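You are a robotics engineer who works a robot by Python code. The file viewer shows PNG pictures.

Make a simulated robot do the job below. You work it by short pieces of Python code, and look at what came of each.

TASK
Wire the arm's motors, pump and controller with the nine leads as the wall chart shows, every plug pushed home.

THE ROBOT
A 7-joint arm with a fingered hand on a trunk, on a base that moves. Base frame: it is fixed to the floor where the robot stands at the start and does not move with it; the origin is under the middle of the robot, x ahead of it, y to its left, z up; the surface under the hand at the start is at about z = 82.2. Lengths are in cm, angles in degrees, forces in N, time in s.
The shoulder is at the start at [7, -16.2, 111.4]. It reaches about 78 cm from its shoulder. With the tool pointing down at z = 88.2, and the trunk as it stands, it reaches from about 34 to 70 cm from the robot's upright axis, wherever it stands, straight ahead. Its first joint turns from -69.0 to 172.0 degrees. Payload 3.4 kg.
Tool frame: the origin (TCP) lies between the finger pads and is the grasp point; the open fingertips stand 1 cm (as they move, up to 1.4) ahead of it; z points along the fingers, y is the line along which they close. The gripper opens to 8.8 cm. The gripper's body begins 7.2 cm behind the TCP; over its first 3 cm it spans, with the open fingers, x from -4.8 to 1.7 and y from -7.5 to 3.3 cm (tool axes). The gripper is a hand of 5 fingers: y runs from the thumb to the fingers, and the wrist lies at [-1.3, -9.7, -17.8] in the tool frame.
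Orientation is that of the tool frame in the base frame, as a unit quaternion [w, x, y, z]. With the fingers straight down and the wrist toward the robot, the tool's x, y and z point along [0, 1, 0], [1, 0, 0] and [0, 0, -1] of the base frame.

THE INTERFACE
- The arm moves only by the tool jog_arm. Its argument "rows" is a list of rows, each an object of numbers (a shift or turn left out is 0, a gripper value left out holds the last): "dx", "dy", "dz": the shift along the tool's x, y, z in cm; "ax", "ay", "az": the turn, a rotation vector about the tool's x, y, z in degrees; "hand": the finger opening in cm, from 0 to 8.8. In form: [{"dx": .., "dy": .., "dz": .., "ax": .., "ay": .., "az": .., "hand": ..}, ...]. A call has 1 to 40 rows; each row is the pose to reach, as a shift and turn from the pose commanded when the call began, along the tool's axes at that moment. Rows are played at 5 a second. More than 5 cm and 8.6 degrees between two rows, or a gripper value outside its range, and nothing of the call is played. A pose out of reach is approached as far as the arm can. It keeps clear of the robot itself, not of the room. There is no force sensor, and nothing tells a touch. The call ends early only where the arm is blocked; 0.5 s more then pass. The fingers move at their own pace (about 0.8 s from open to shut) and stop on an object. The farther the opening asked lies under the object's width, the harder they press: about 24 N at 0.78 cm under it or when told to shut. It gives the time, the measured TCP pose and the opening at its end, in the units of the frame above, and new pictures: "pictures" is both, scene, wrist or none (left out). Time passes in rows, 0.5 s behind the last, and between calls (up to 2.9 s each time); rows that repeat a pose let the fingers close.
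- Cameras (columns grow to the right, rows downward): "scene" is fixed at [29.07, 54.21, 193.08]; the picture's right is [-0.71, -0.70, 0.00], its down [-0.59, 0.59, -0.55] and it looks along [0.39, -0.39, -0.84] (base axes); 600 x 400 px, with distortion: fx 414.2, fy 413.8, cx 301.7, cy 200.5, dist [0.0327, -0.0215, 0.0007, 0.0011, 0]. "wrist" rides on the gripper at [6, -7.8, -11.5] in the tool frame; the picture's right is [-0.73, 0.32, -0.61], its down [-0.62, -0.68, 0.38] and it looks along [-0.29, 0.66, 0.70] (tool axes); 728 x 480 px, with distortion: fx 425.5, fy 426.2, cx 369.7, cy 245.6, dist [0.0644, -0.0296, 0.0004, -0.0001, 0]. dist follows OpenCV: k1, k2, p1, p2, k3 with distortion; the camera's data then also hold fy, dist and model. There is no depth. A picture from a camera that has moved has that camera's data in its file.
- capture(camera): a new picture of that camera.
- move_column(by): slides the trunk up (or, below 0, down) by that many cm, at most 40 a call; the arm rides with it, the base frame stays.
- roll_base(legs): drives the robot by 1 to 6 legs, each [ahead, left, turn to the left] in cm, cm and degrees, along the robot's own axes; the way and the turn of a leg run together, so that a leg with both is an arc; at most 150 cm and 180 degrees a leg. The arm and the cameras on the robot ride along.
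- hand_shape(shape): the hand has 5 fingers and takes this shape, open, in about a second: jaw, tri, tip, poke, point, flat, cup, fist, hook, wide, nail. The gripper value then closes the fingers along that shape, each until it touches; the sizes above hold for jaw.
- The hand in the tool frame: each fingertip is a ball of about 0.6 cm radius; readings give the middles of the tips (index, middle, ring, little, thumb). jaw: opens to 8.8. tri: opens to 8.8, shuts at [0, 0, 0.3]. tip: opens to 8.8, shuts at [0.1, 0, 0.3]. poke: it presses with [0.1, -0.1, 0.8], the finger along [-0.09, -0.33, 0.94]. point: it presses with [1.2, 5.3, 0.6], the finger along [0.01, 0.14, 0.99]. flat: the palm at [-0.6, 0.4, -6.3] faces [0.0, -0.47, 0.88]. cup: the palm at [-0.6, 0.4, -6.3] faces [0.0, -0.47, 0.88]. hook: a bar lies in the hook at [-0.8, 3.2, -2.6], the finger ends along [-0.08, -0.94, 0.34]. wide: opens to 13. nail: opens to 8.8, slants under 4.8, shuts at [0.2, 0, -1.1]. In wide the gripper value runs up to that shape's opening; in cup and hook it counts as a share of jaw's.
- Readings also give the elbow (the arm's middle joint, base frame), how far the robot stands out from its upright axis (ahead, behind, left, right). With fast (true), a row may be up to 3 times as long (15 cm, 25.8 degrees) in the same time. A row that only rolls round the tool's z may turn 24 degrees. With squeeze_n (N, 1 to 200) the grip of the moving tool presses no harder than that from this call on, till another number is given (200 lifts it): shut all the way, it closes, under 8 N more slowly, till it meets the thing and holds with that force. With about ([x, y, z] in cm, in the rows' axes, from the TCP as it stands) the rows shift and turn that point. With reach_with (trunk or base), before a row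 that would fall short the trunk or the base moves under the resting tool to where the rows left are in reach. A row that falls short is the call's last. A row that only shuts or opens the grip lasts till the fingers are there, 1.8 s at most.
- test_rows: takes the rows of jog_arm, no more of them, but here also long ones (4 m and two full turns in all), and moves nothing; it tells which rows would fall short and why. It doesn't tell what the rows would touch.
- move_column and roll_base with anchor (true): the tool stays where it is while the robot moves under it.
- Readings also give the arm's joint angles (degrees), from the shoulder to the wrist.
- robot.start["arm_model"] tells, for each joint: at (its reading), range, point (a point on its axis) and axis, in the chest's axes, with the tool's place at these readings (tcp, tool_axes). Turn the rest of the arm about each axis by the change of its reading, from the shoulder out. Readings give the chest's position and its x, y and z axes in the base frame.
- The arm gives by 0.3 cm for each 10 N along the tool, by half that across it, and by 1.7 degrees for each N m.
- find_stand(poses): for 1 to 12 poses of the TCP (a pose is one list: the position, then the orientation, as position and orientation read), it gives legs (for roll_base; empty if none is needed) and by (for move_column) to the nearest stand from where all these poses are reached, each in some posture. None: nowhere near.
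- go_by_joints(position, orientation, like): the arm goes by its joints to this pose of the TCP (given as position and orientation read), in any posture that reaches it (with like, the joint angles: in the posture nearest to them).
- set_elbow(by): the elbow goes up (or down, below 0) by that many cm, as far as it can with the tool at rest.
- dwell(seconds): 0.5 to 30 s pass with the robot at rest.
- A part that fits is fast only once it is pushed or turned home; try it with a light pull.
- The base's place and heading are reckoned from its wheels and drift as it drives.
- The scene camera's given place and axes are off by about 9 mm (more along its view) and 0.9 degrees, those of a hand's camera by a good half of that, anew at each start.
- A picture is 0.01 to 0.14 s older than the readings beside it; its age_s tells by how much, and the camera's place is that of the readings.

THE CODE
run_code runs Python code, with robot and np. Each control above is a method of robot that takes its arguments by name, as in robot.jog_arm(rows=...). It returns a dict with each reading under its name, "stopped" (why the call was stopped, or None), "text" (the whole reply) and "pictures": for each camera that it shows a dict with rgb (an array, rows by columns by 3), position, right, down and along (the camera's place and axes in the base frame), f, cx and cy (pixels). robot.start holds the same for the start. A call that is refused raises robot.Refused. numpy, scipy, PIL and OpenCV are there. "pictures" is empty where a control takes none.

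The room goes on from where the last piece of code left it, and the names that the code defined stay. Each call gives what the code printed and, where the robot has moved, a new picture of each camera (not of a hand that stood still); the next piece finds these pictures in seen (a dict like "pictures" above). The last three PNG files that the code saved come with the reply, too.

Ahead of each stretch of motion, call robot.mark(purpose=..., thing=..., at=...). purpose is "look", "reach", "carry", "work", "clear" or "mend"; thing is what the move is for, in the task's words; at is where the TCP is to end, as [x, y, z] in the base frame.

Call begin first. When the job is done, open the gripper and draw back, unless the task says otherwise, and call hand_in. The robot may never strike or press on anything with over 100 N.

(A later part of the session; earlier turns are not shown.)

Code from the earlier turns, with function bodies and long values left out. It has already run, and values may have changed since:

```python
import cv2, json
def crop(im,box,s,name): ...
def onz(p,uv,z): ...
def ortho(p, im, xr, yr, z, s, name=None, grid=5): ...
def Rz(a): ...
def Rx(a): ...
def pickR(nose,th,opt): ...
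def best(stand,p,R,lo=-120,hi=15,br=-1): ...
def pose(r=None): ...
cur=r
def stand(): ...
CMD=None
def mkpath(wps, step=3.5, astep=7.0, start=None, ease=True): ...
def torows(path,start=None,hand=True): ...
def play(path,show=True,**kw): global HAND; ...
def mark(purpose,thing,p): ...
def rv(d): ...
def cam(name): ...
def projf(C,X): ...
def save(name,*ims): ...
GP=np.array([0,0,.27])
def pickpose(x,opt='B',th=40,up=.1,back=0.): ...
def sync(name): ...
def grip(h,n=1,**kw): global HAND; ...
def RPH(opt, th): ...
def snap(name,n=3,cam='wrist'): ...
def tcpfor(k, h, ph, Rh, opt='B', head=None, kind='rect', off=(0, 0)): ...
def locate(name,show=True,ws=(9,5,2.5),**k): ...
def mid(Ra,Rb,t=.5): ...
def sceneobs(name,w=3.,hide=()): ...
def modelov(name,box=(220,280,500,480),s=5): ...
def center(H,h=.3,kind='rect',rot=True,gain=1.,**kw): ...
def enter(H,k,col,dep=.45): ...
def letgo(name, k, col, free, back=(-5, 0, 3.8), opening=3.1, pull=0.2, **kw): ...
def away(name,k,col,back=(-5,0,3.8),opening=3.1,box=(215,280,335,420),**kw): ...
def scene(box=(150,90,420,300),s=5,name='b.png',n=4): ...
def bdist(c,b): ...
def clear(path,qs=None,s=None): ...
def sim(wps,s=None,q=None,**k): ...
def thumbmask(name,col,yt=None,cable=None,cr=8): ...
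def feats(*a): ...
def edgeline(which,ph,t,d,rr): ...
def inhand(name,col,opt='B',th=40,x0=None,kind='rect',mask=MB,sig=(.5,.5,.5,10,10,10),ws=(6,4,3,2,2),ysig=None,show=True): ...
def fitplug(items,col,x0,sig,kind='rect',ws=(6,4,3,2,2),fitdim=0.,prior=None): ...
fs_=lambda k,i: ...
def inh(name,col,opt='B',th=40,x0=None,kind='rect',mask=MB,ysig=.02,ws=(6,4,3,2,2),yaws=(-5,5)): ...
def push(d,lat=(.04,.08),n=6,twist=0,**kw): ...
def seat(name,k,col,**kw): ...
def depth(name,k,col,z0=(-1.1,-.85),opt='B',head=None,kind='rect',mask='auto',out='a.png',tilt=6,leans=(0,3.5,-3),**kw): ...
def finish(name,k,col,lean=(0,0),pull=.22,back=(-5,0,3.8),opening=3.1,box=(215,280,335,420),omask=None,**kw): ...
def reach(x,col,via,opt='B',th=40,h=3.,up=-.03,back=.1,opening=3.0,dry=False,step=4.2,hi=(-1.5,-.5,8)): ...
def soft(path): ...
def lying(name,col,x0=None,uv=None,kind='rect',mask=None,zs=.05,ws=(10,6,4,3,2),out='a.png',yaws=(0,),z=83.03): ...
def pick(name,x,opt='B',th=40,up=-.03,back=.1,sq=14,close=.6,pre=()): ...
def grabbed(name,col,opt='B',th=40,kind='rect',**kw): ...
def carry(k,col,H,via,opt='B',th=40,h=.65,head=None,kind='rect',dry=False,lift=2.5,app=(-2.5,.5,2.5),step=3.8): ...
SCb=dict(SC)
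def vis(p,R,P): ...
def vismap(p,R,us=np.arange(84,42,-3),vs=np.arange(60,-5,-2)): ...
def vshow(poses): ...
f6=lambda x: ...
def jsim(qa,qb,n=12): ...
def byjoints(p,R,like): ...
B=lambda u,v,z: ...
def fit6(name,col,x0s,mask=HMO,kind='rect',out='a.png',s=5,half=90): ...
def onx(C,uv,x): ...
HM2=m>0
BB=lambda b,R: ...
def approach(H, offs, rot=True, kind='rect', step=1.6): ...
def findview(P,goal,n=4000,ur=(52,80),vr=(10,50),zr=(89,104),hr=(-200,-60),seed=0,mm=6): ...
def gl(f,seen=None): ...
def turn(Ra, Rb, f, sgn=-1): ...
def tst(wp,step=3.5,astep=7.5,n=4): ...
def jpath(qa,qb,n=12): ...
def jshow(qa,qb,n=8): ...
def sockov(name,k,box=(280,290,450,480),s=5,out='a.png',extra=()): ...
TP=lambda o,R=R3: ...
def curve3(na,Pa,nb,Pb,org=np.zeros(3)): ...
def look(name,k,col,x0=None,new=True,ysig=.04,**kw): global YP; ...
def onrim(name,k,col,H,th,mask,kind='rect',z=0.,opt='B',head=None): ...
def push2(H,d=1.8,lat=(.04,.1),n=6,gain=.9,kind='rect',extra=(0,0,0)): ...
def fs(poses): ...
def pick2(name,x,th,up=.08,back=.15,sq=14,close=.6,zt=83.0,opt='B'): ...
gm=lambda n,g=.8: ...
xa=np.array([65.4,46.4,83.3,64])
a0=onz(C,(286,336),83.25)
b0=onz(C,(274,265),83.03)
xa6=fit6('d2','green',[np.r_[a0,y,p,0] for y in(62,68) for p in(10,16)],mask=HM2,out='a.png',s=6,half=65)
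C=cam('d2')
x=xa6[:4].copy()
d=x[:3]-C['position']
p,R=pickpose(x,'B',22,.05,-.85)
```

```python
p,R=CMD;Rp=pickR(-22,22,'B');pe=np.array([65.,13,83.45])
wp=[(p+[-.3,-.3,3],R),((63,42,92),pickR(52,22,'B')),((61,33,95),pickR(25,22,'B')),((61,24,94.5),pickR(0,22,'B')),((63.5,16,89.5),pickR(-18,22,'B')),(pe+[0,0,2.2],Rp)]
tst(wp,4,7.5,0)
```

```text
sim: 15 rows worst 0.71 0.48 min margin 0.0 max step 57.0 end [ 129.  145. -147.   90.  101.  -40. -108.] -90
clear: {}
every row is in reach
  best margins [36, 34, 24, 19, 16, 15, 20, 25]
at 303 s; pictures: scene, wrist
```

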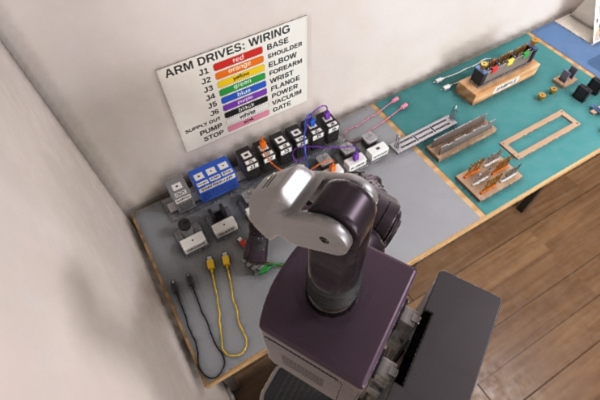

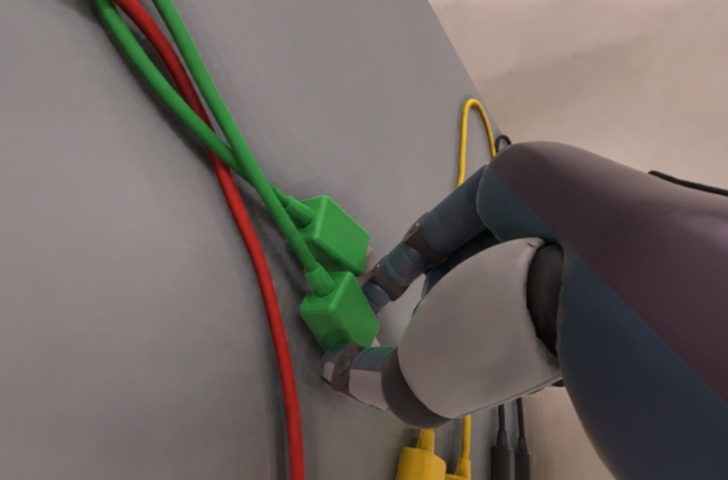

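```python
Rp=pickR(-25,24,'B')
wp=[(p+[-.3,-.3,2.5],pickR(58,22,'B')),((63.5,43,90.5),pickR(33,27,'B')),((61.5,34,93.5),pickR(3,32,'B')),((61,24,93),pickR(-18,32,'B')),((63.5,16,89),pickR(-25,28,'B')),(pe+[0,0,2.2],Rp)]
tst(wp,4,7.5,2)
```

```text
sim: 17 rows worst 0.0 0.0 min margin 0.0 max step 21.0 end [ -52.   34.   32.   92.  100.  -34. -106.] -93
clear: {}
every row is in reach
  best margins [40, 39, 29, 19, 14, 15, 21, 23, 26]
   [   9.   47.  -36.   93.   88.  -63. -117.] -71
   [   2.   54.  -34.  105.   87.  -51. -105.] -79
   [ -9.  63. -32. 115.  80. -33. -90.] -93
   [-29.  69. -21. 125.  52. -20. -57.] -106
   [-57.  59.   5. 131.  33. -19. -41.] -110
   [-65.  40.  20. 129.  49. -20. -60.] -105
   [-66.  30.  30. 123.  69. -23. -78.] -101
   [-63.  35.  30. 109.  90. -21. -93.] -103
   [ -52.   34.   32.   92.  100.  -34. -106.] -93
at 303 s; pictures: scene, wrist
```

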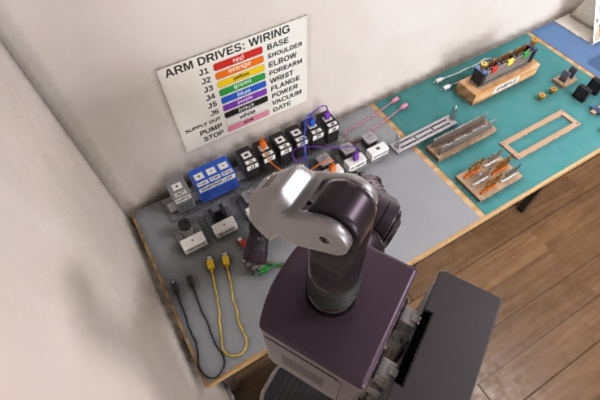

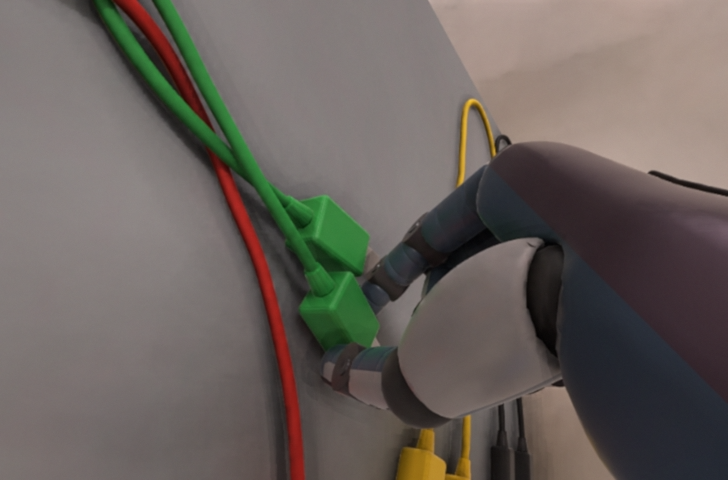

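```python
wp=[(p+[-.3,-.3,2.5],pickR(58,22,'B')),((64,43,90.5),pickR(35,27,'B')),((63,34,93),pickR(8,31,'B')),((63,24,92.5),pickR(-14,31,'B')),((64.5,16,89),pickR(-24,27,'B')),(pe+[0,0,2.2],Rp)]
mark('carry','upper green lead plug, off the red lead',pe)
play(soft(mkpath(wp,4,7.5)));snap('d4');print(cur['joint angles'],cur['fingertips'][0],cur['fingertips'][4])
xa6=fit6('d4','green',[np.r_[pose()[0]+pose()[1]@GP-.7*Rz(-25)[:,0],-25,pp,0] for pp in(0,-15,-30)],mask=HM2,out='a.png',s=6,half=65)
```

```text
t 307.4 p [64.96 12.89 85.69] w 1.11 q [-51.9, 32.6, 33.4, 93.0, 98.4, -35.5, -105.8] stop None
  err [-0.04 -0.11  0.04] [ 0.07 -0.37  0.03]
[-51.9, 32.6, 33.4, 93.0, 98.4, -35.5, -105.8] [0.18, 1.18, 0.38] [0.03, -1.25, 0.18]
[ 64.39  13.15  85.05 -27.58   0.46  -0.66] (124, 0.356) [0.03 0.01 0.02 0.35 0.36 0.67]
[ 64.4   13.16  85.04 -27.71   0.24  -0.67] (124, 0.375) [0.03 0.01 0.02 0.35 0.36 0.69]
[ 63.57  12.93  85.91 -22.69  -9.04 -17.43] (55, 0.649) [0.05 0.01 0.03 0.54 0.69 1.22]
at 307 s; pictures: scene, wrist, a.png
```

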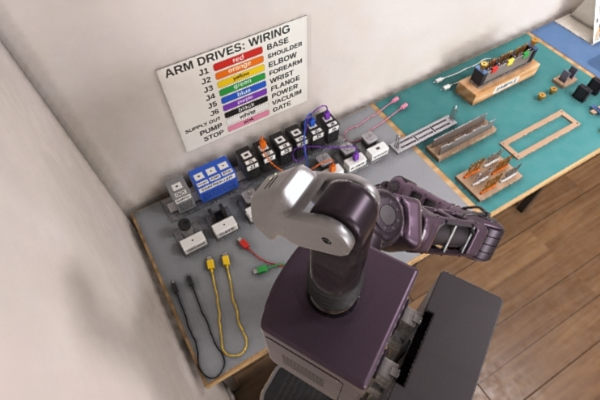

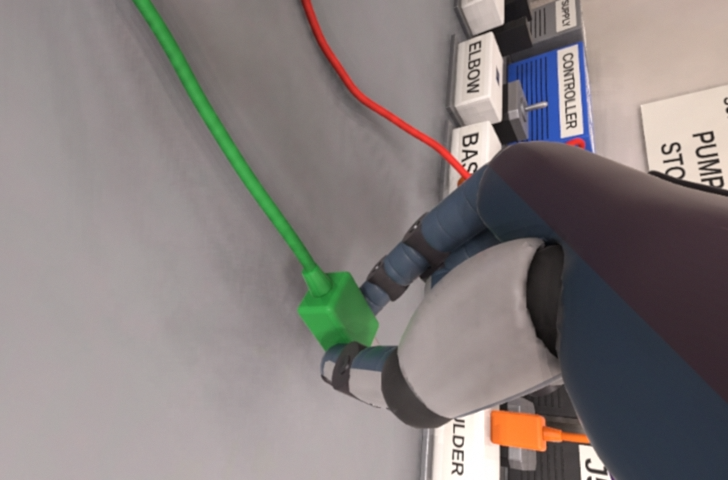

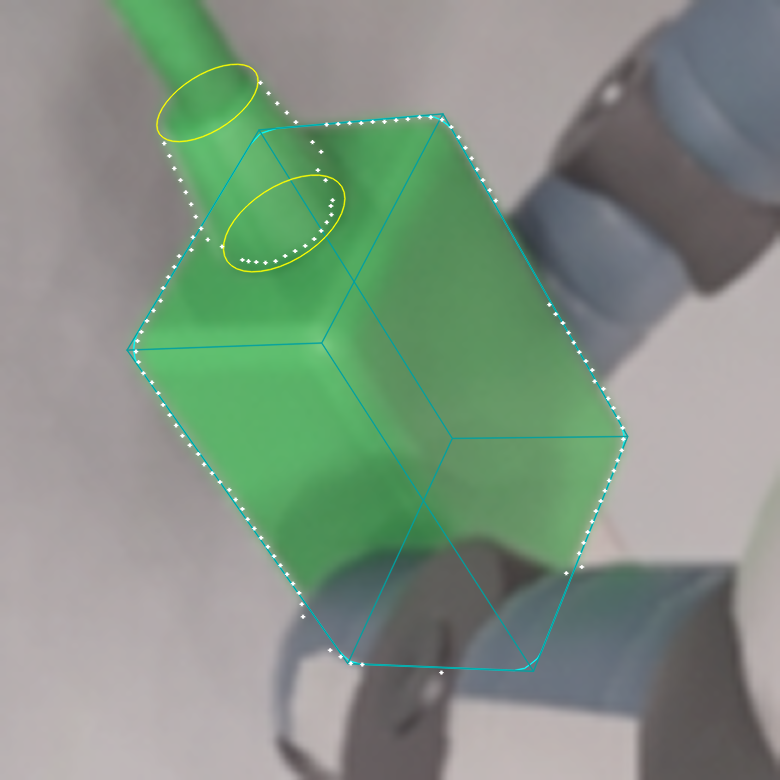

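```python
p,R=CMD;play(soft(mkpath([(p+[0,0,-1.97],R)],1.2,6)))
p,R=CMD;xb=np.array([63.13,45.4,83.03,76]);pb,Rb=pickpose(xb,'B',22,0,.1)
wp=[(p,R,2.9),(p+[0,0,2],R,2.9),((63.5,20,89),pickR(-12,26,'B')),((62.5,30,90.5),pickR(18,24,'B')),((62.5,40,89.5),pickR(52,22,'B')),(pb+[0,-.7,4],pickR(73,22,'B')),(pb+[0,0,3],Rb)]
tst(wp,4,7.5,2)
```

```text
t 308.5 p [64.93 12.8  83.63] w 1.11 q [-48.2, 31.4, 31.9, 88.2, 99.4, -36.4, -110.3] stop None
  err [-0.07 -0.2  -0.05] [ 0.16 -0.38  0.16]
sim: 16 rows worst 0.0 0.0 min margin 2.4 max step 8.0 end [   8.   45.  -32.   94.   86.  -79. -128.] -66
clear: {}
every row is in reach
  best margins [25, 22, 21, 21, 27, 33, 35, 30]
   [ -52.   32.   34.   93.   97.  -38. -105.] -89
   [ -55.   31.   34.  107.   89.  -40. -101.] -88
   [ -53.   34.   30.  113.   87.  -45. -102.] -87
   [ -49.   39.   24.  115.   86.  -52. -105.] -84
   [ -38.   45.   13.  115.   85.  -58. -107.] -80
   [ -23.   49.   -2.  111.   85.  -65. -111.] -75
   [  -9.   49.  -15.  106.   86.  -71. -117.] -71
   [   3.   47.  -26.   99.   86.  -77. -124.] -68
at 309 s; pictures: scene, wrist
```

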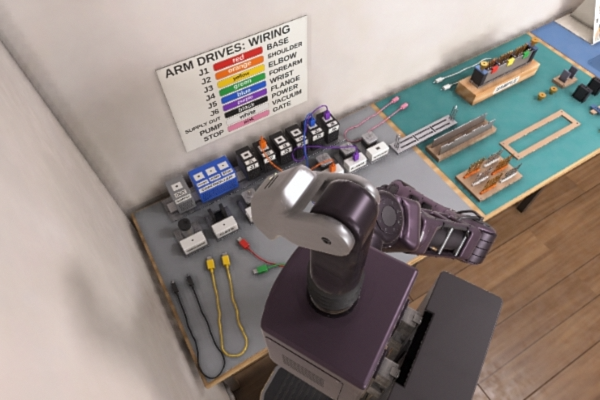

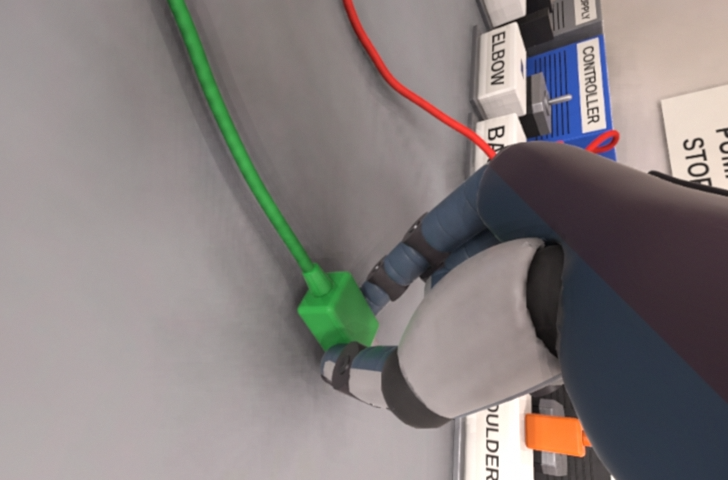

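```python
xb[3]=72;pb,Rb=pickpose(xb,'B',20,0,.1)
mark('clear','upper green lead plug',p+[0,0,2]);grip(2.9)
wp=[(p+[0,0,2],R,2.9),((63.5,20,89),pickR(-12,26,'B')),((62.5,30,90.5),pickR(16,24,'B')),((62.5,40,89.5),pickR(50,22,'B')),(pb+[0,-.7,4],pickR(69,20,'B')),(pb+[0,0,3],Rb)]
mark('reach','lower green lead plug',pb)
play(soft(mkpath(wp,4,7.5)));snap('d5');print(cur['joint angles'])
x=lying('d5','green',np.r_[63.1,45.4,83.0,81],mask=HM2,yaws=(0,-6,6))
```

```text
t 309.9 p [64.93 12.79 83.65] w 3.01 q [-48.2, 31.4, 31.9, 88.2, 99.3, -36.4, -110.3] stop None
  tips [0.1, 2.01, 0.33] [0.04, -2.13, 0.32]
t 314.4 p [63.13 45.18 86.44] w 2.96 q [12.1, 49.8, -41.9, 96.0, 89.6, -69.7, -122.6] stop None
  err [ 0.06 -0.04  0.16] [ 0.08 -0.08  0.11]
[12.1, 49.8, -41.9, 96.0, 89.6, -69.7, -122.6]
d5 green [62.97 45.47 83.   78.65] (60, 0.271) [0.01 0.02 0.02 0.32] [(89, (73, 0.652)), (79, (60, 0.271)), (88, (79, 0.958))]
at 314 s; pictures: scene, wrist, a.png
```

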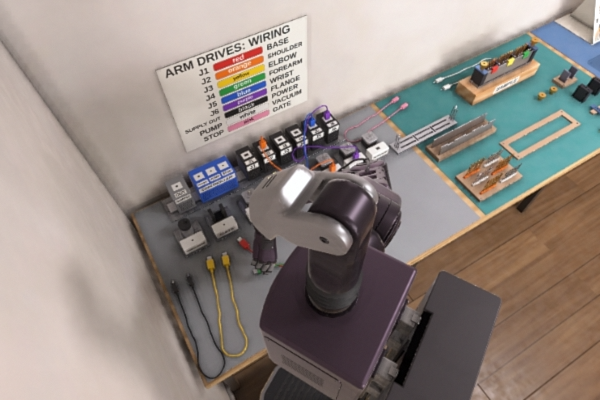

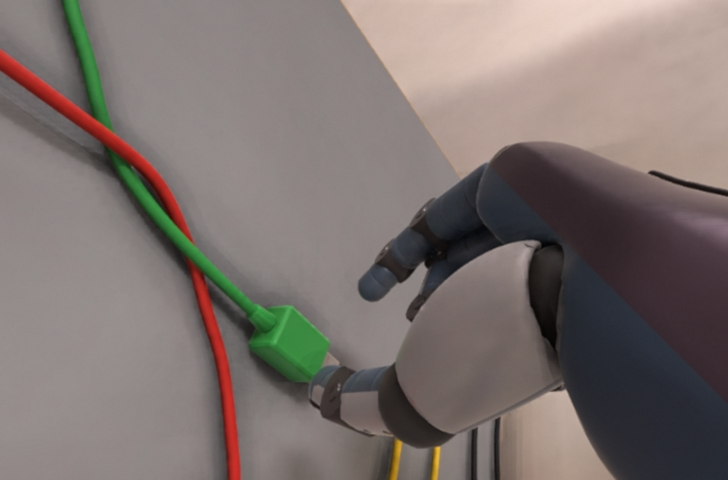

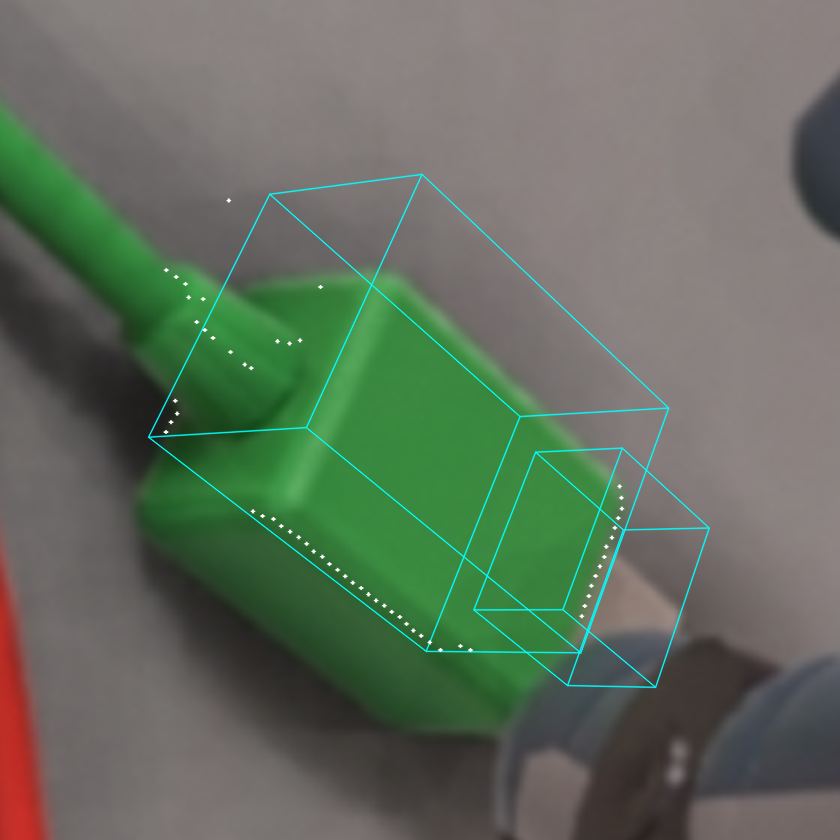

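```python
x=lying('d5','green',78,uv=(292,345),mask=HM2,yaws=(0,-6,6),zs=.3)
C=cam('d5')
for uv in((110,140),(197,262),(222,350),(233,470)): print(onz(C,uv,82.7))
```

```text
d5 green [63.53 45.47 82.89 77.01] (141, 0.376) [0.01 0.02 0.02 0.19] [(77, (141, 0.392)), (77, (141, 0.377)), (77, (141, 0.376))]
[60.31 37.01 82.7 ]
[62.32 40.77 82.7 ]
[64.6  42.74 82.7 ]
[67.92 44.6  82.7 ]
at 314 s; pictures: a.png
```

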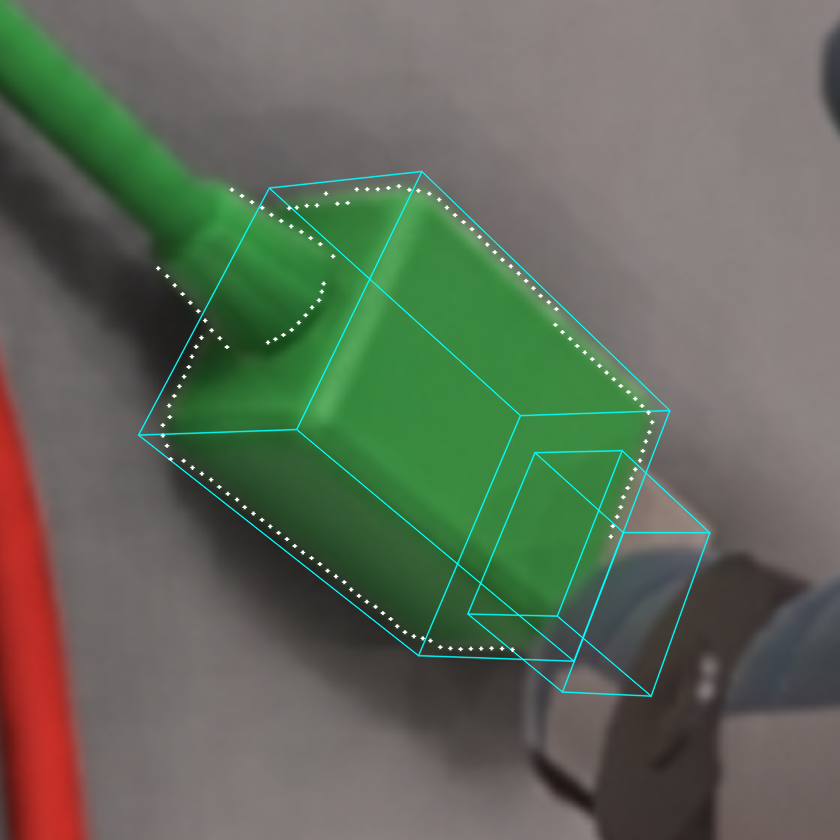

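```python
x[3]=74
ok=pick2('d5',x,20,up=.05,back=.1)
print(cur['opening'] if 'opening' in cur else cur.keys())
T=np.array(cur['fingertips']);print(T[0][1]-T[4][1])
if ok and T[0][1]-T[4][1]>2.2:
    p,R=CMD;c=np.array([60.3,37.]);r=9.0
    wp=[(p+[0,-.2,1.6],R)]+[((c[0]+r*np.cos(np.radians(a)),c[1]+r*np.sin(np.radians(a)),p[2]+h),pickR(hd,20,'B')) for a,h,hd in((52,2.6,54),(28,2.4,28),(10,1.2,9))]
    pe=np.array([c[0]+9.1*np.cos(np.radians(8)),c[1]+9.1*np.sin(np.radians(8)),p[2]+.05]);wp+=[(pe,pickR(6,20,'B'))]
    t=robot.test_rows(rows=torows(mkpath(wp,2.5,7.5),hand=False))['text'].split('\n')[0];print(t)
    if t.startswith('every'):
        mark('carry','lower green lead plug, over the red lead',pe);play(soft(mkpath(wp,2.5,7.5)))
snap('d6')
```

```text
t 315.4 p [63.27 45.2  83.36] w 2.96 q [14.9, 47.3, -47.1, 87.8, 91.2, -67.9, -129.6] stop None
  err [-0.23 -0.02  0.09] [ 0.26  0.02 -0.09]
t 316.5 p [63.24 45.19 83.33] w 1.58 q [14.8, 47.3, -47.1, 87.9, 91.1, -67.9, -129.5] stop None
  tips [0.06, 1.3, 0.29] [0.04, -1.38, 0.24]
  shift [-0.26 -0.03  0.06]
dict_keys(['stopped', 'text', 'clock', 'position', 'orientation', 'gripper_width', 'shape', 'fingertips', 'joint angles', 'elbow', "joints allow a turn about the tool's z of", 'trunk travel left (down, up)', 'robot x, y, heading', 'stands out', 'chest position', 'chest axes', 'pictures'])
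2.6799999999999997
every row is in reach
t 319.7 p [69.13 38.28 83.26] w 1.51 q [-10.9, 57.1, -30.7, 99.1, 71.5, -22.2, -68.1] stop None
  err [-0.18  0.01 -0.06] [ 0.11 -0.19 -0.07]
at 320 s; pictures: scene, wrist
```

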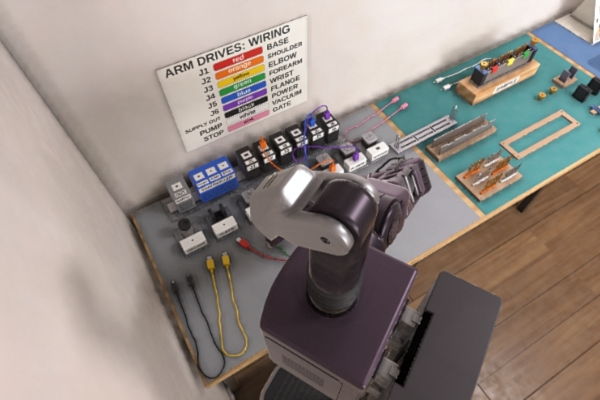

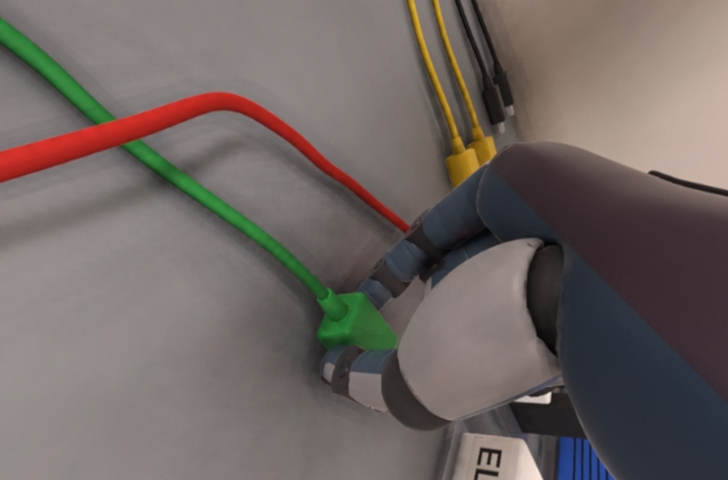

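```python
im=scene((225,228,275,268),18,'b.png',n=10)
ortho(SCb,((im/255)**.8*255),(60,80),(36,58),83.4,35,'a.png',grid=2);print(onz(cam('d6'),(405,229),82.55),onz(cam('d6'),(335,174),82.55))
```

```text
[69.39 44.64 82.55] [64.96 42.   82.55]
at 320 s; pictures: b.png, a.png
```

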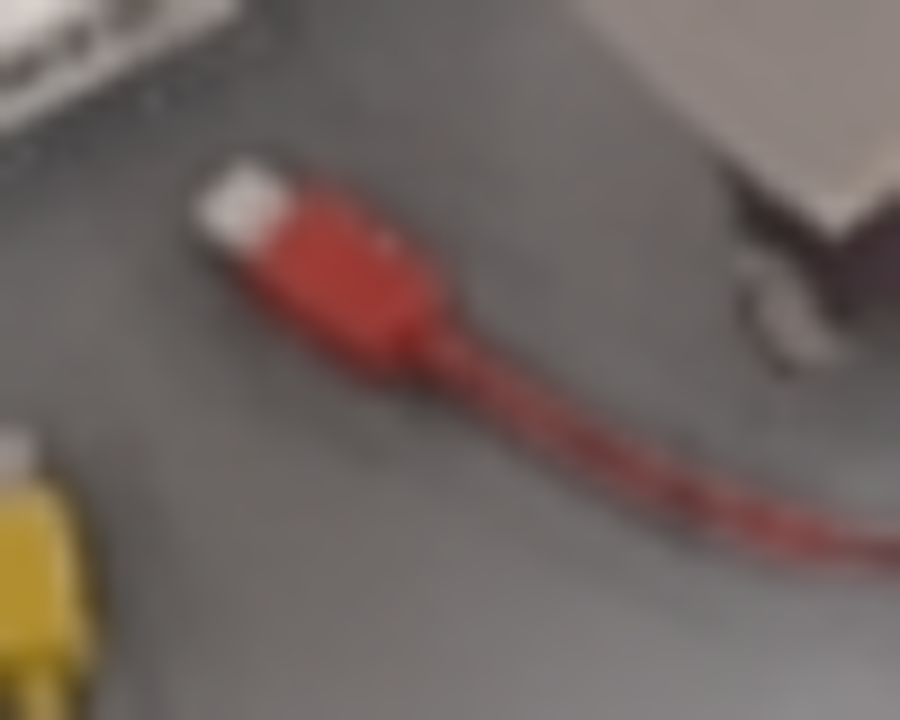

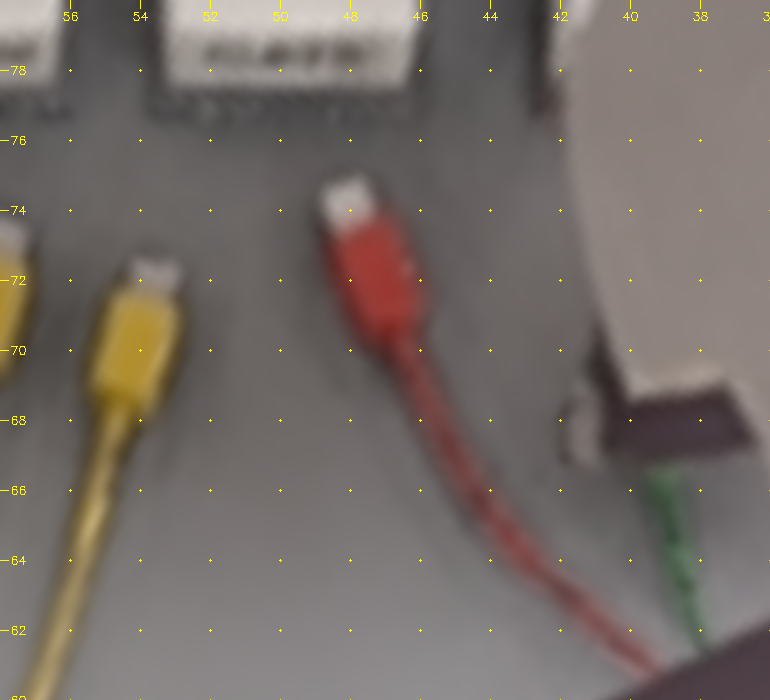

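```python
p,R=CMD;mark('clear','lower green lead plug',p+[0,0,2]);grip(3.0)
xr=np.array([73.2,46.3,83.03,19]);pg,Rg=pickpose(xr,'B',41,0,.1)
wp=[(p+[0,0,2.2],R),((p+pg)/2+[0,0,3.8],mid(R,Rg,.55)),(pg+[0,0,3],Rg)]
sim(wp+[(pg,Rg)],step=3.5,astep=7.5)
mark('reach','red lead plug',pg);play(soft(mkpath(wp,3.5,7.5)));snap('d7')
try: locate('d7')
except Exception as e: print(e)
x=lying('d7','red',xr,mask=HM2,yaws=(0,-6,6),zs=.3)
```

```text
t 321.0 p [69.13 38.26 83.28] w 3.26 q [-10.8, 57.0, -30.6, 99.2, 70.9, -22.9, -67.4] stop None
  tips [-0.02, 2.46, 0.35] [-0.02, -2.2, 0.24]
sim: 6 rows worst 0.0 0.0 min margin 38.6 max step 10.0 end [ 11.  55. -59.  92.  57.  -3. -68.] -96
clear: {'table': (1.6, 'thb2', 5)}
t 322.7 p [72.8  46.2  86.15] w 2.92 q [-1.4, 51.6, -37.3, 99.1, 62.0, -15.5, -79.7] stop None
  err [-0.13 -0.01 -0.08] [-0.23 -0.07 -0.14]
d7 red [73.47 46.2  82.88 21.08] (144, 0.361) [0.02 0.02 0.01 0.19] [(21, (144, 0.368)), (21, (144, 0.363)), (21, (144, 0.361))]
at 323 s; pictures: scene, wrist, a.png
```

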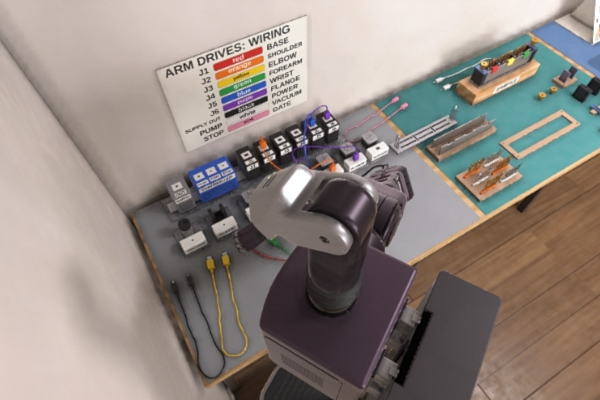

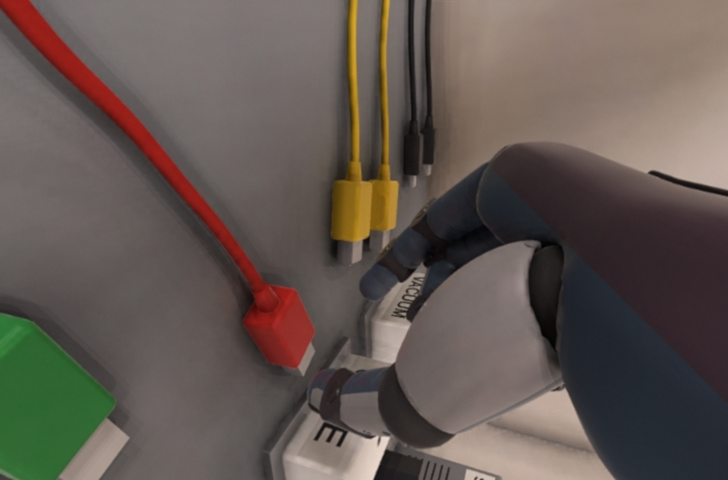

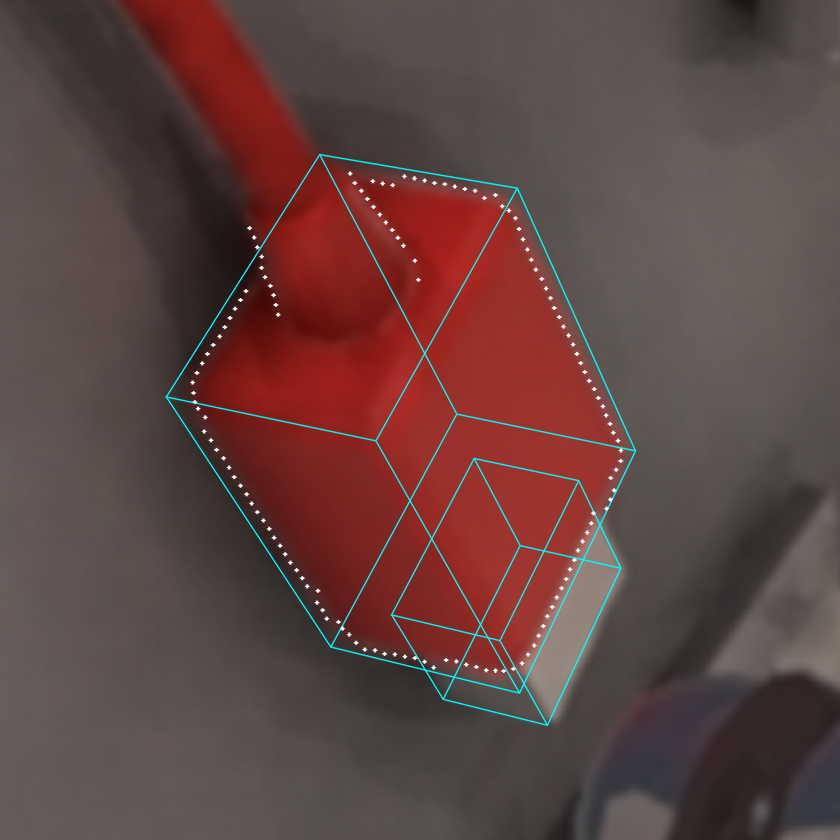

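```python
TH=41
ok=pick2('d7',x,TH,up=0,back=.1);YP=0;H=grabbed('d7g','red',th=TH);print(cur['joint angles'])
ps,Rs=tcpfor('J1',.6,H[1],RPH('B',TH)@rv([0,H[0][4],0]));print(ps,Rs)
```

```text
t 323.9 p [73.14 45.87 83.1 ] w 2.93 q [5.4, 52.2, -48.4, 90.5, 93.4, -9.5, -109.8] stop None
  err [ 0.02 -0.13 -0.06] [-0.02 -0.05  0.18]
t 324.6 p [73.17 45.91 83.07] w 1.62 q [5.3, 52.1, -48.1, 90.4, 93.7, -9.6, -110.3] stop None
  tips [-0.03, 1.36, 0.32] [-0.03, -1.2, 0.19]
  shift [ 0.05 -0.08 -0.09]
d7g inhand [ 0.04 -0.    0.04  0.91  1.33  0.91] (91, 0.215) starts [(1.0, 92, 0.247), (0.9, 91, 0.215), (1.1, 91, 0.226)]
[5.3, 52.1, -48.1, 90.4, 93.7, -9.6, -110.3]
[96.23 32.35 94.57] [[ 0.67 -0.02  0.74]
 [-0.01 -1.   -0.01]
 [ 0.74  0.   -0.67]]
at 325 s; pictures: scene, wrist, b.png
```

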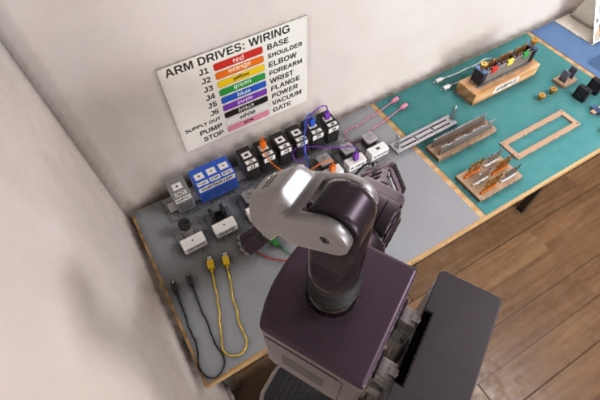

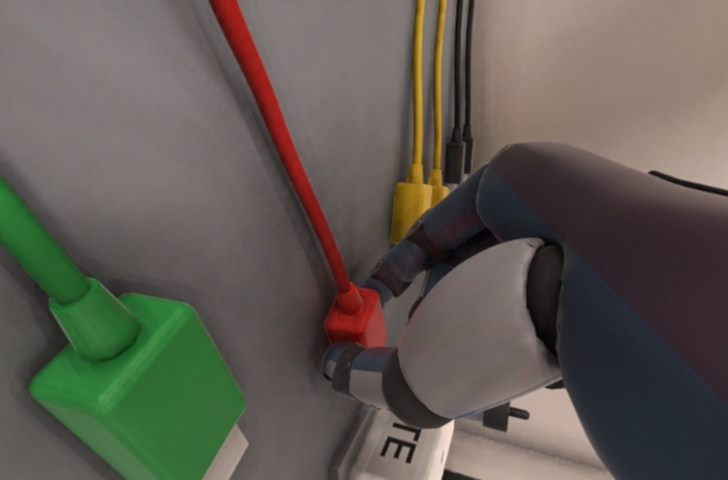

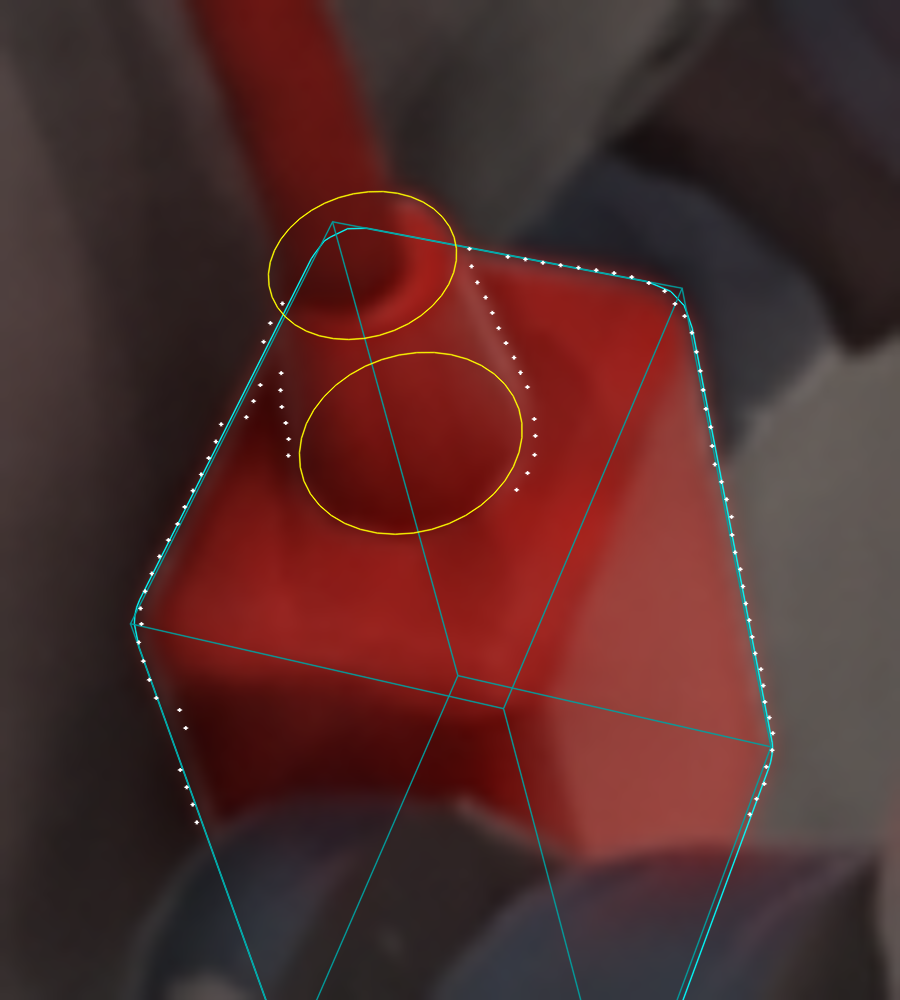

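```python
p,R=CMD;hv=ps+[-4,0,1.6]
wp=[(p+[-.3,0,3],R),((71.5,43,93),turn(R,Rs,.17)),((73,37,98.5),turn(R,Rs,.47)),((80,33,100.5),turn(R,Rs,.78)),((87.5,32.4,98.6),turn(R,Rs,.97)),(hv,Rs)]
tst(wp,4,8,2)
```

```text
sim: 29 rows worst 0.0 0.0 min margin 0.0 max step 45.0 end [ 25.  -9.  37.  82. -63. -56. 112.] 26
clear: {}
would fall short: row 26, 27, 28 (row 26: joint 3, 6 at its end (1 is at the shoulder); short by 0.1 cm and 26.0 degrees; another posture of the arm reaches the last pose; with reach_with the robot looks for a place from which the rows are in reach)
  best margins [46, 39, 34, 32, 30, 28, 27, 25, 24, 24, 26, 23, 19, 11, 13]
   [  4.  56. -46.  98.  72. -11. -86.] -90
   [ -8.  56. -34. 105.  60.  -7. -69.] -88
   [-20.  53. -20. 110.  54.  -3. -60.] -86
   [-29.  47. -10. 112.  51.   2. -53.] -82
   [-34.  38.  -2. 114.  51.   5. -48.] -75
   [-37.  28.   5. 116.  51.   7. -44.] -65
   [-36.  15.  11. 117.  52.   6. -40.] -49
   [-32.  -0.  20. 119.  52.   1. -37.] -25
   [-21. -17.  32. 120.  48.  -7. -33.] 5
   [-12. -23.  36. 120.  -6. -11.  23.] 21
   [ -5. -23.  35. 118. -41. -22.  63.] 26
   [  2. -23.  36. 115. -52. -33.  77.] 30
   [ 11. -22.  39. 109. -58. -41.  87.] 33
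   [ 19. -18.  39. 100. -61. -51.  98.] 33
   [ 25.  -9.  37.  82. -63. -56. 112.] 26
at 325 s; pictures: scene, wrist
```

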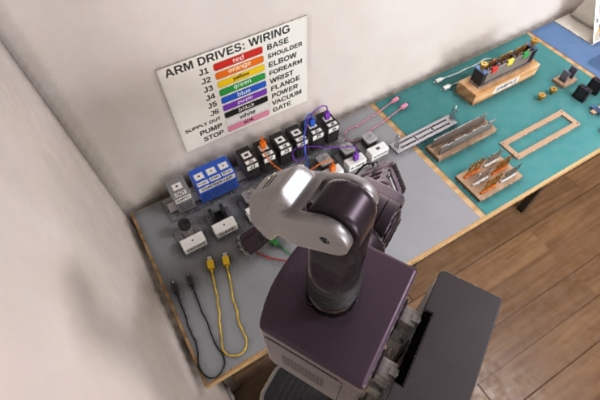

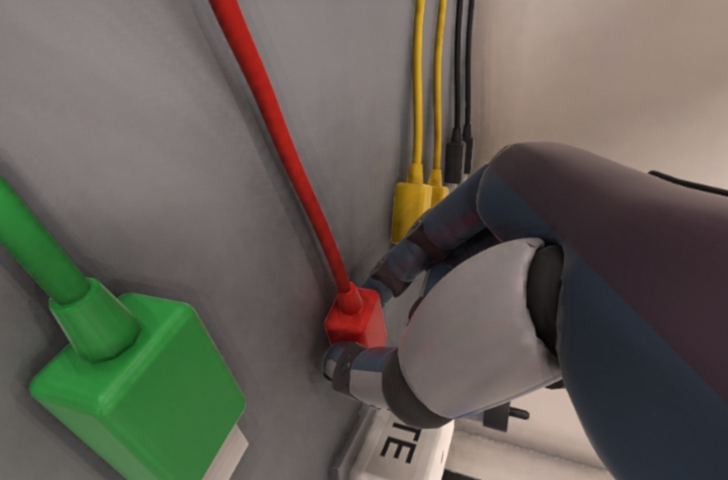

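```python
wl=[(p+[-.3,0,3],R),((71.5,44,91),turn(R,Rs,.03)),((71.5,41,97.5),turn(R,Rs,.1))]
o=sim(wl,step=4,astep=8);ql=o[-1][0];print(robot.test_rows(rows=torows(mkpath(wl,4,8),hand=False))['text'].split('\n')[0])
for h2 in(hv,ps+[-6,0,3.5]):
    m,qh,sw=best(stand(),h2,Rs,lo=-30,hi=20);print(m,qh.round(),sw);jshow(ql,qh,8)
```

```text
sim: 5 rows worst 0.0 0.0 min margin 23.3 max step 13.0 end [-33.  63.  -6. 121.  51.  -6. -51.] -96
clear: {}
every row is in reach
18.42419385894818 [ 22.  -3.  27.  82. -57. -63. 117.] 15.0
[71.5 41.  97.5] z [ 0.64  0.26 -0.72] y [-0.12  0.96  0.24]
[77.1 39.7 97.9] z [ 0.65  0.15 -0.75] y [0.14 0.94 0.32]
[82.3 37.7 98.5] z [ 0.63  0.07 -0.77] y [0.43 0.8  0.42]
[86.8 35.3 98.9] z [ 0.59  0.02 -0.81] y [0.68 0.52 0.51]
[90.1 32.9 99. ] z [ 0.56  0.03 -0.83] y [0.82 0.12 0.56]
[92.2 31.  98.6] z [ 0.57  0.07 -0.82] y [ 0.79 -0.31  0.52]
[93.2 30.1 97.7] z [ 0.61  0.1  -0.79] y [ 0.61 -0.69  0.39]
[93.2 30.6 96.8] z [ 0.68  0.08 -0.73] y [ 0.32 -0.93  0.2 ]
[92.3 32.5 96.1] z [ 0.74 -0.01 -0.67] y [-0.01 -1.   -0.  ]
clear: {}
14.77475797931146 [ 19.  -5.  26.  91. -56. -66. 112.] 15.0
[71.5 41.  97.5] z [ 0.64  0.26 -0.72] y [-0.12  0.96  0.24]
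[76.5 40.2 98. ] z [ 0.64  0.17 -0.75] y [0.13 0.94 0.32]
[81.2 38.7 98.7] z [ 0.62  0.08 -0.78] y [0.41 0.81 0.42]
[85.4 36.7 99.3] z [ 0.59  0.04 -0.81] y [0.66 0.55 0.51]
[88.6 34.6 99.7] z [ 0.56  0.05 -0.83] y [0.81 0.16 0.56]
[90.7 32.7 99.7] z [ 0.57  0.08 -0.82] y [ 0.8  -0.27  0.53]
[91.7 31.5 99.3] z [ 0.61  0.11 -0.78] y [ 0.63 -0.66  0.4 ]
[91.5 31.4 98.6] z [ 0.68  0.08 -0.73] y [ 0.33 -0.92  0.21]
[90.3 32.5 98. ] z [ 0.74 -0.01 -0.67] y [-0.01 -1.   -0.  ]
clear: {}
at 325 s; pictures: scene, wrist
```

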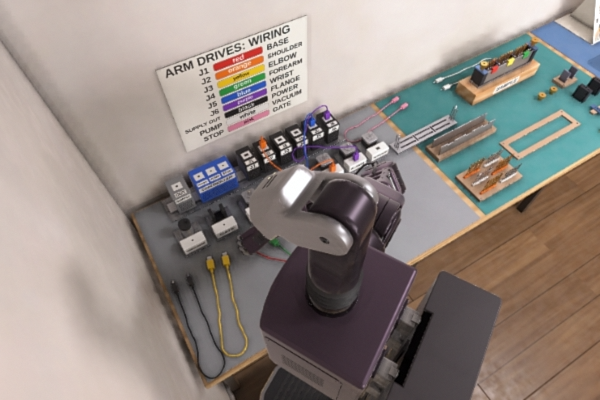

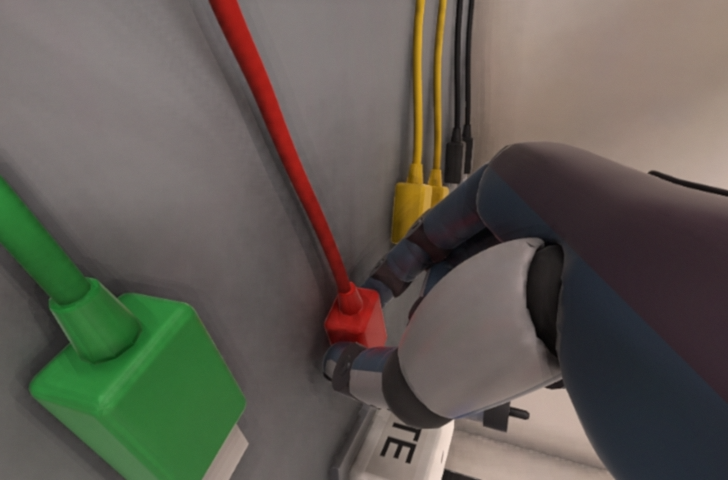

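```python
mark('carry','red lead plug to J1',ps)
wl[-1]=((71.5,39.5,98),turn(R,Rs,.1))
play(mkpath(wl,4,8));snap('d8',n=1)
h2=ps+[-6,0,3.3];m,qh,sw=best(stand(),h2,Rs,lo=-30,hi=15)
o=jpath(cur['joint angles'],qh,8);print([a[0].round(1) for a in o])
if max(a[0][0] for a in o)<93 and min(a[0][2] for a in o)>96.5 and min(a[0][1] for a in o)>29.5:
    byjoints(h2,Rs,qh);snap('d9');locate('d9')
save('a.png',gm('d8'))
```

```text
t 326.4 p [71.58 39.34 97.95] w 1.1 q [-38.4, 67.4, -3.2, 120.5, 61.8, -1.1, -58.7] stop None
  err [ 0.08 -0.16 -0.05] [ 0.28  0.17 -0.03]
[array([71.6, 39.4, 98. ]), array([76.1, 38.6, 98.3]), array([80.6, 37.1, 98.6]), array([84.7, 35.2, 99. ]), array([88. , 33.2, 99.1]), array([90.3, 31.5, 98.9]), array([91.4, 30.7, 98.5]), array([91.4, 30.9, 97.9]), array([90.3, 32.5, 97.8])]
t 330.2 p [90.24 32.31 97.83] w 1.22 q [15.5, 3.8, 15.1, 90.6, -49.2, -74.9, 119.7] stop None
  err [ 0.   -0.04 -0.04] 0.42191351726241944
  d9 254 med 0.13 [ 0.09 -0.11 -0.06 -0.01 -0.04  0.1 ] +- [0.01 0.01 0.03]
at 331 s; pictures: scene, wrist, a.png
```

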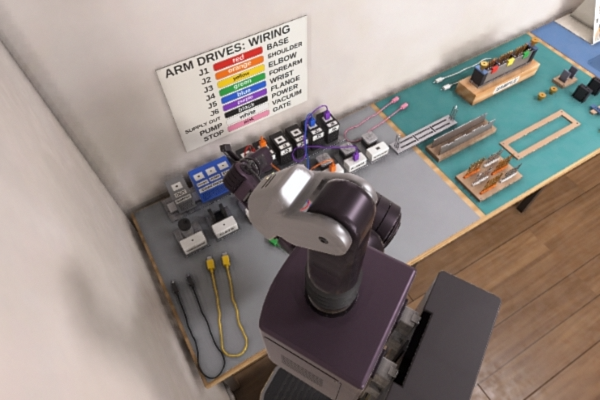

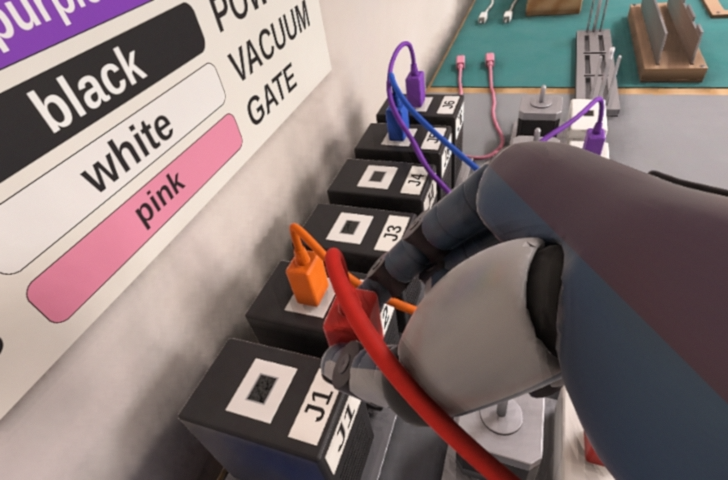

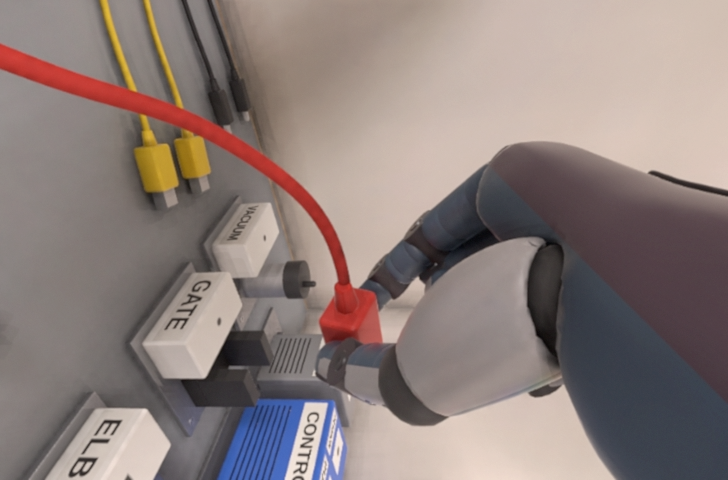

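```python
crop(gm('d9',.7),(290,240,420,400),7,'b.png')
```

```text
at 331 s; pictures: b.png
```

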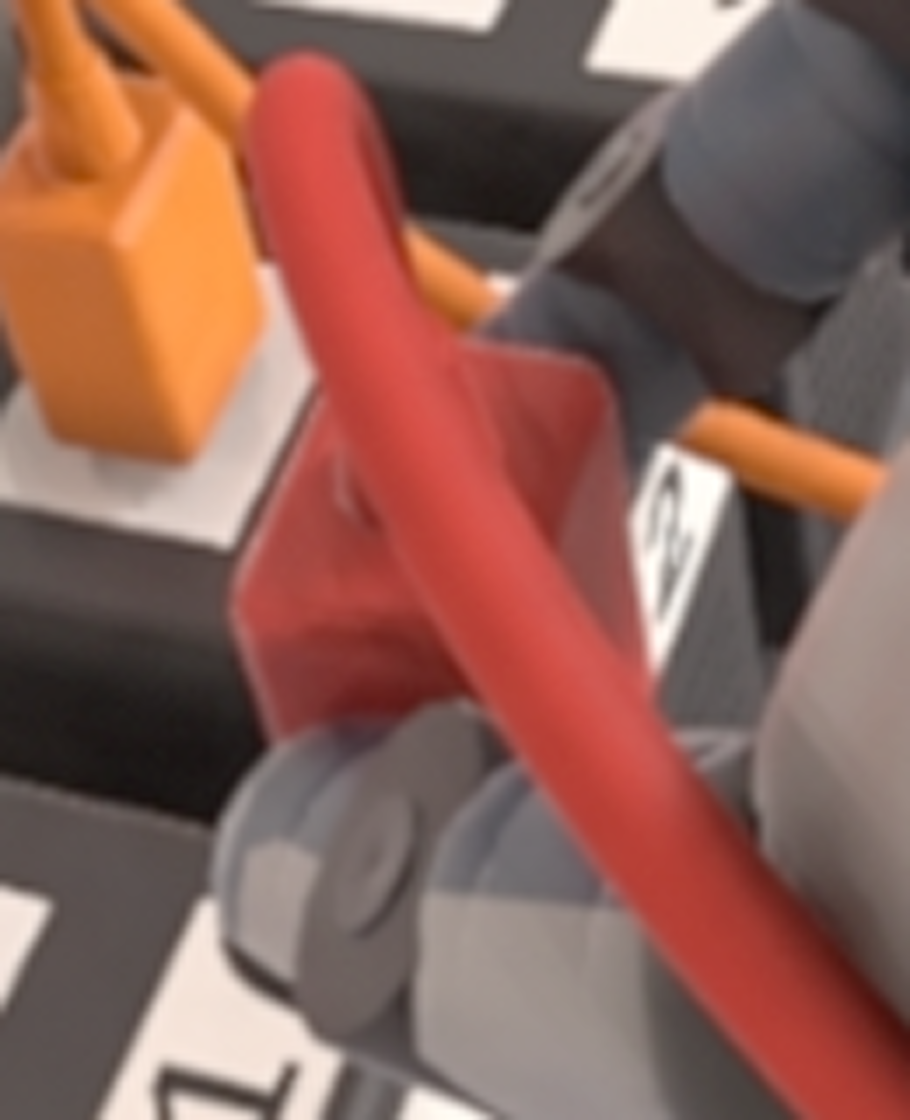

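```python
CB=[(334,250),(337,275),(352,308),(372,342),(400,380)]
H=look('d9','J1','red',H[0],th=TH,g=1.,cable=CB,cr=13,yt=345,new=False)
```

```text
d9 inhand [ 0.19  0.04 -0.1   2.39  1.1  -2.99] (63, 0.258) starts [(-2.8, 62, 0.289), (-3.3, 63, 0.269), (-3.0, 63, 0.258)]
  tip-socket [-5.76 -0.06  3.7 ] tilt [ 2.81  0.33 -2.54]
  yt 345 tcp-cmd [ 0.11 -0.14 -0.06] fingers [-5.77 -1.47  6.44] [-5.85  1.14  6.37] chest [0.001, -0.0011]
at 331 s; pictures: a.png
```

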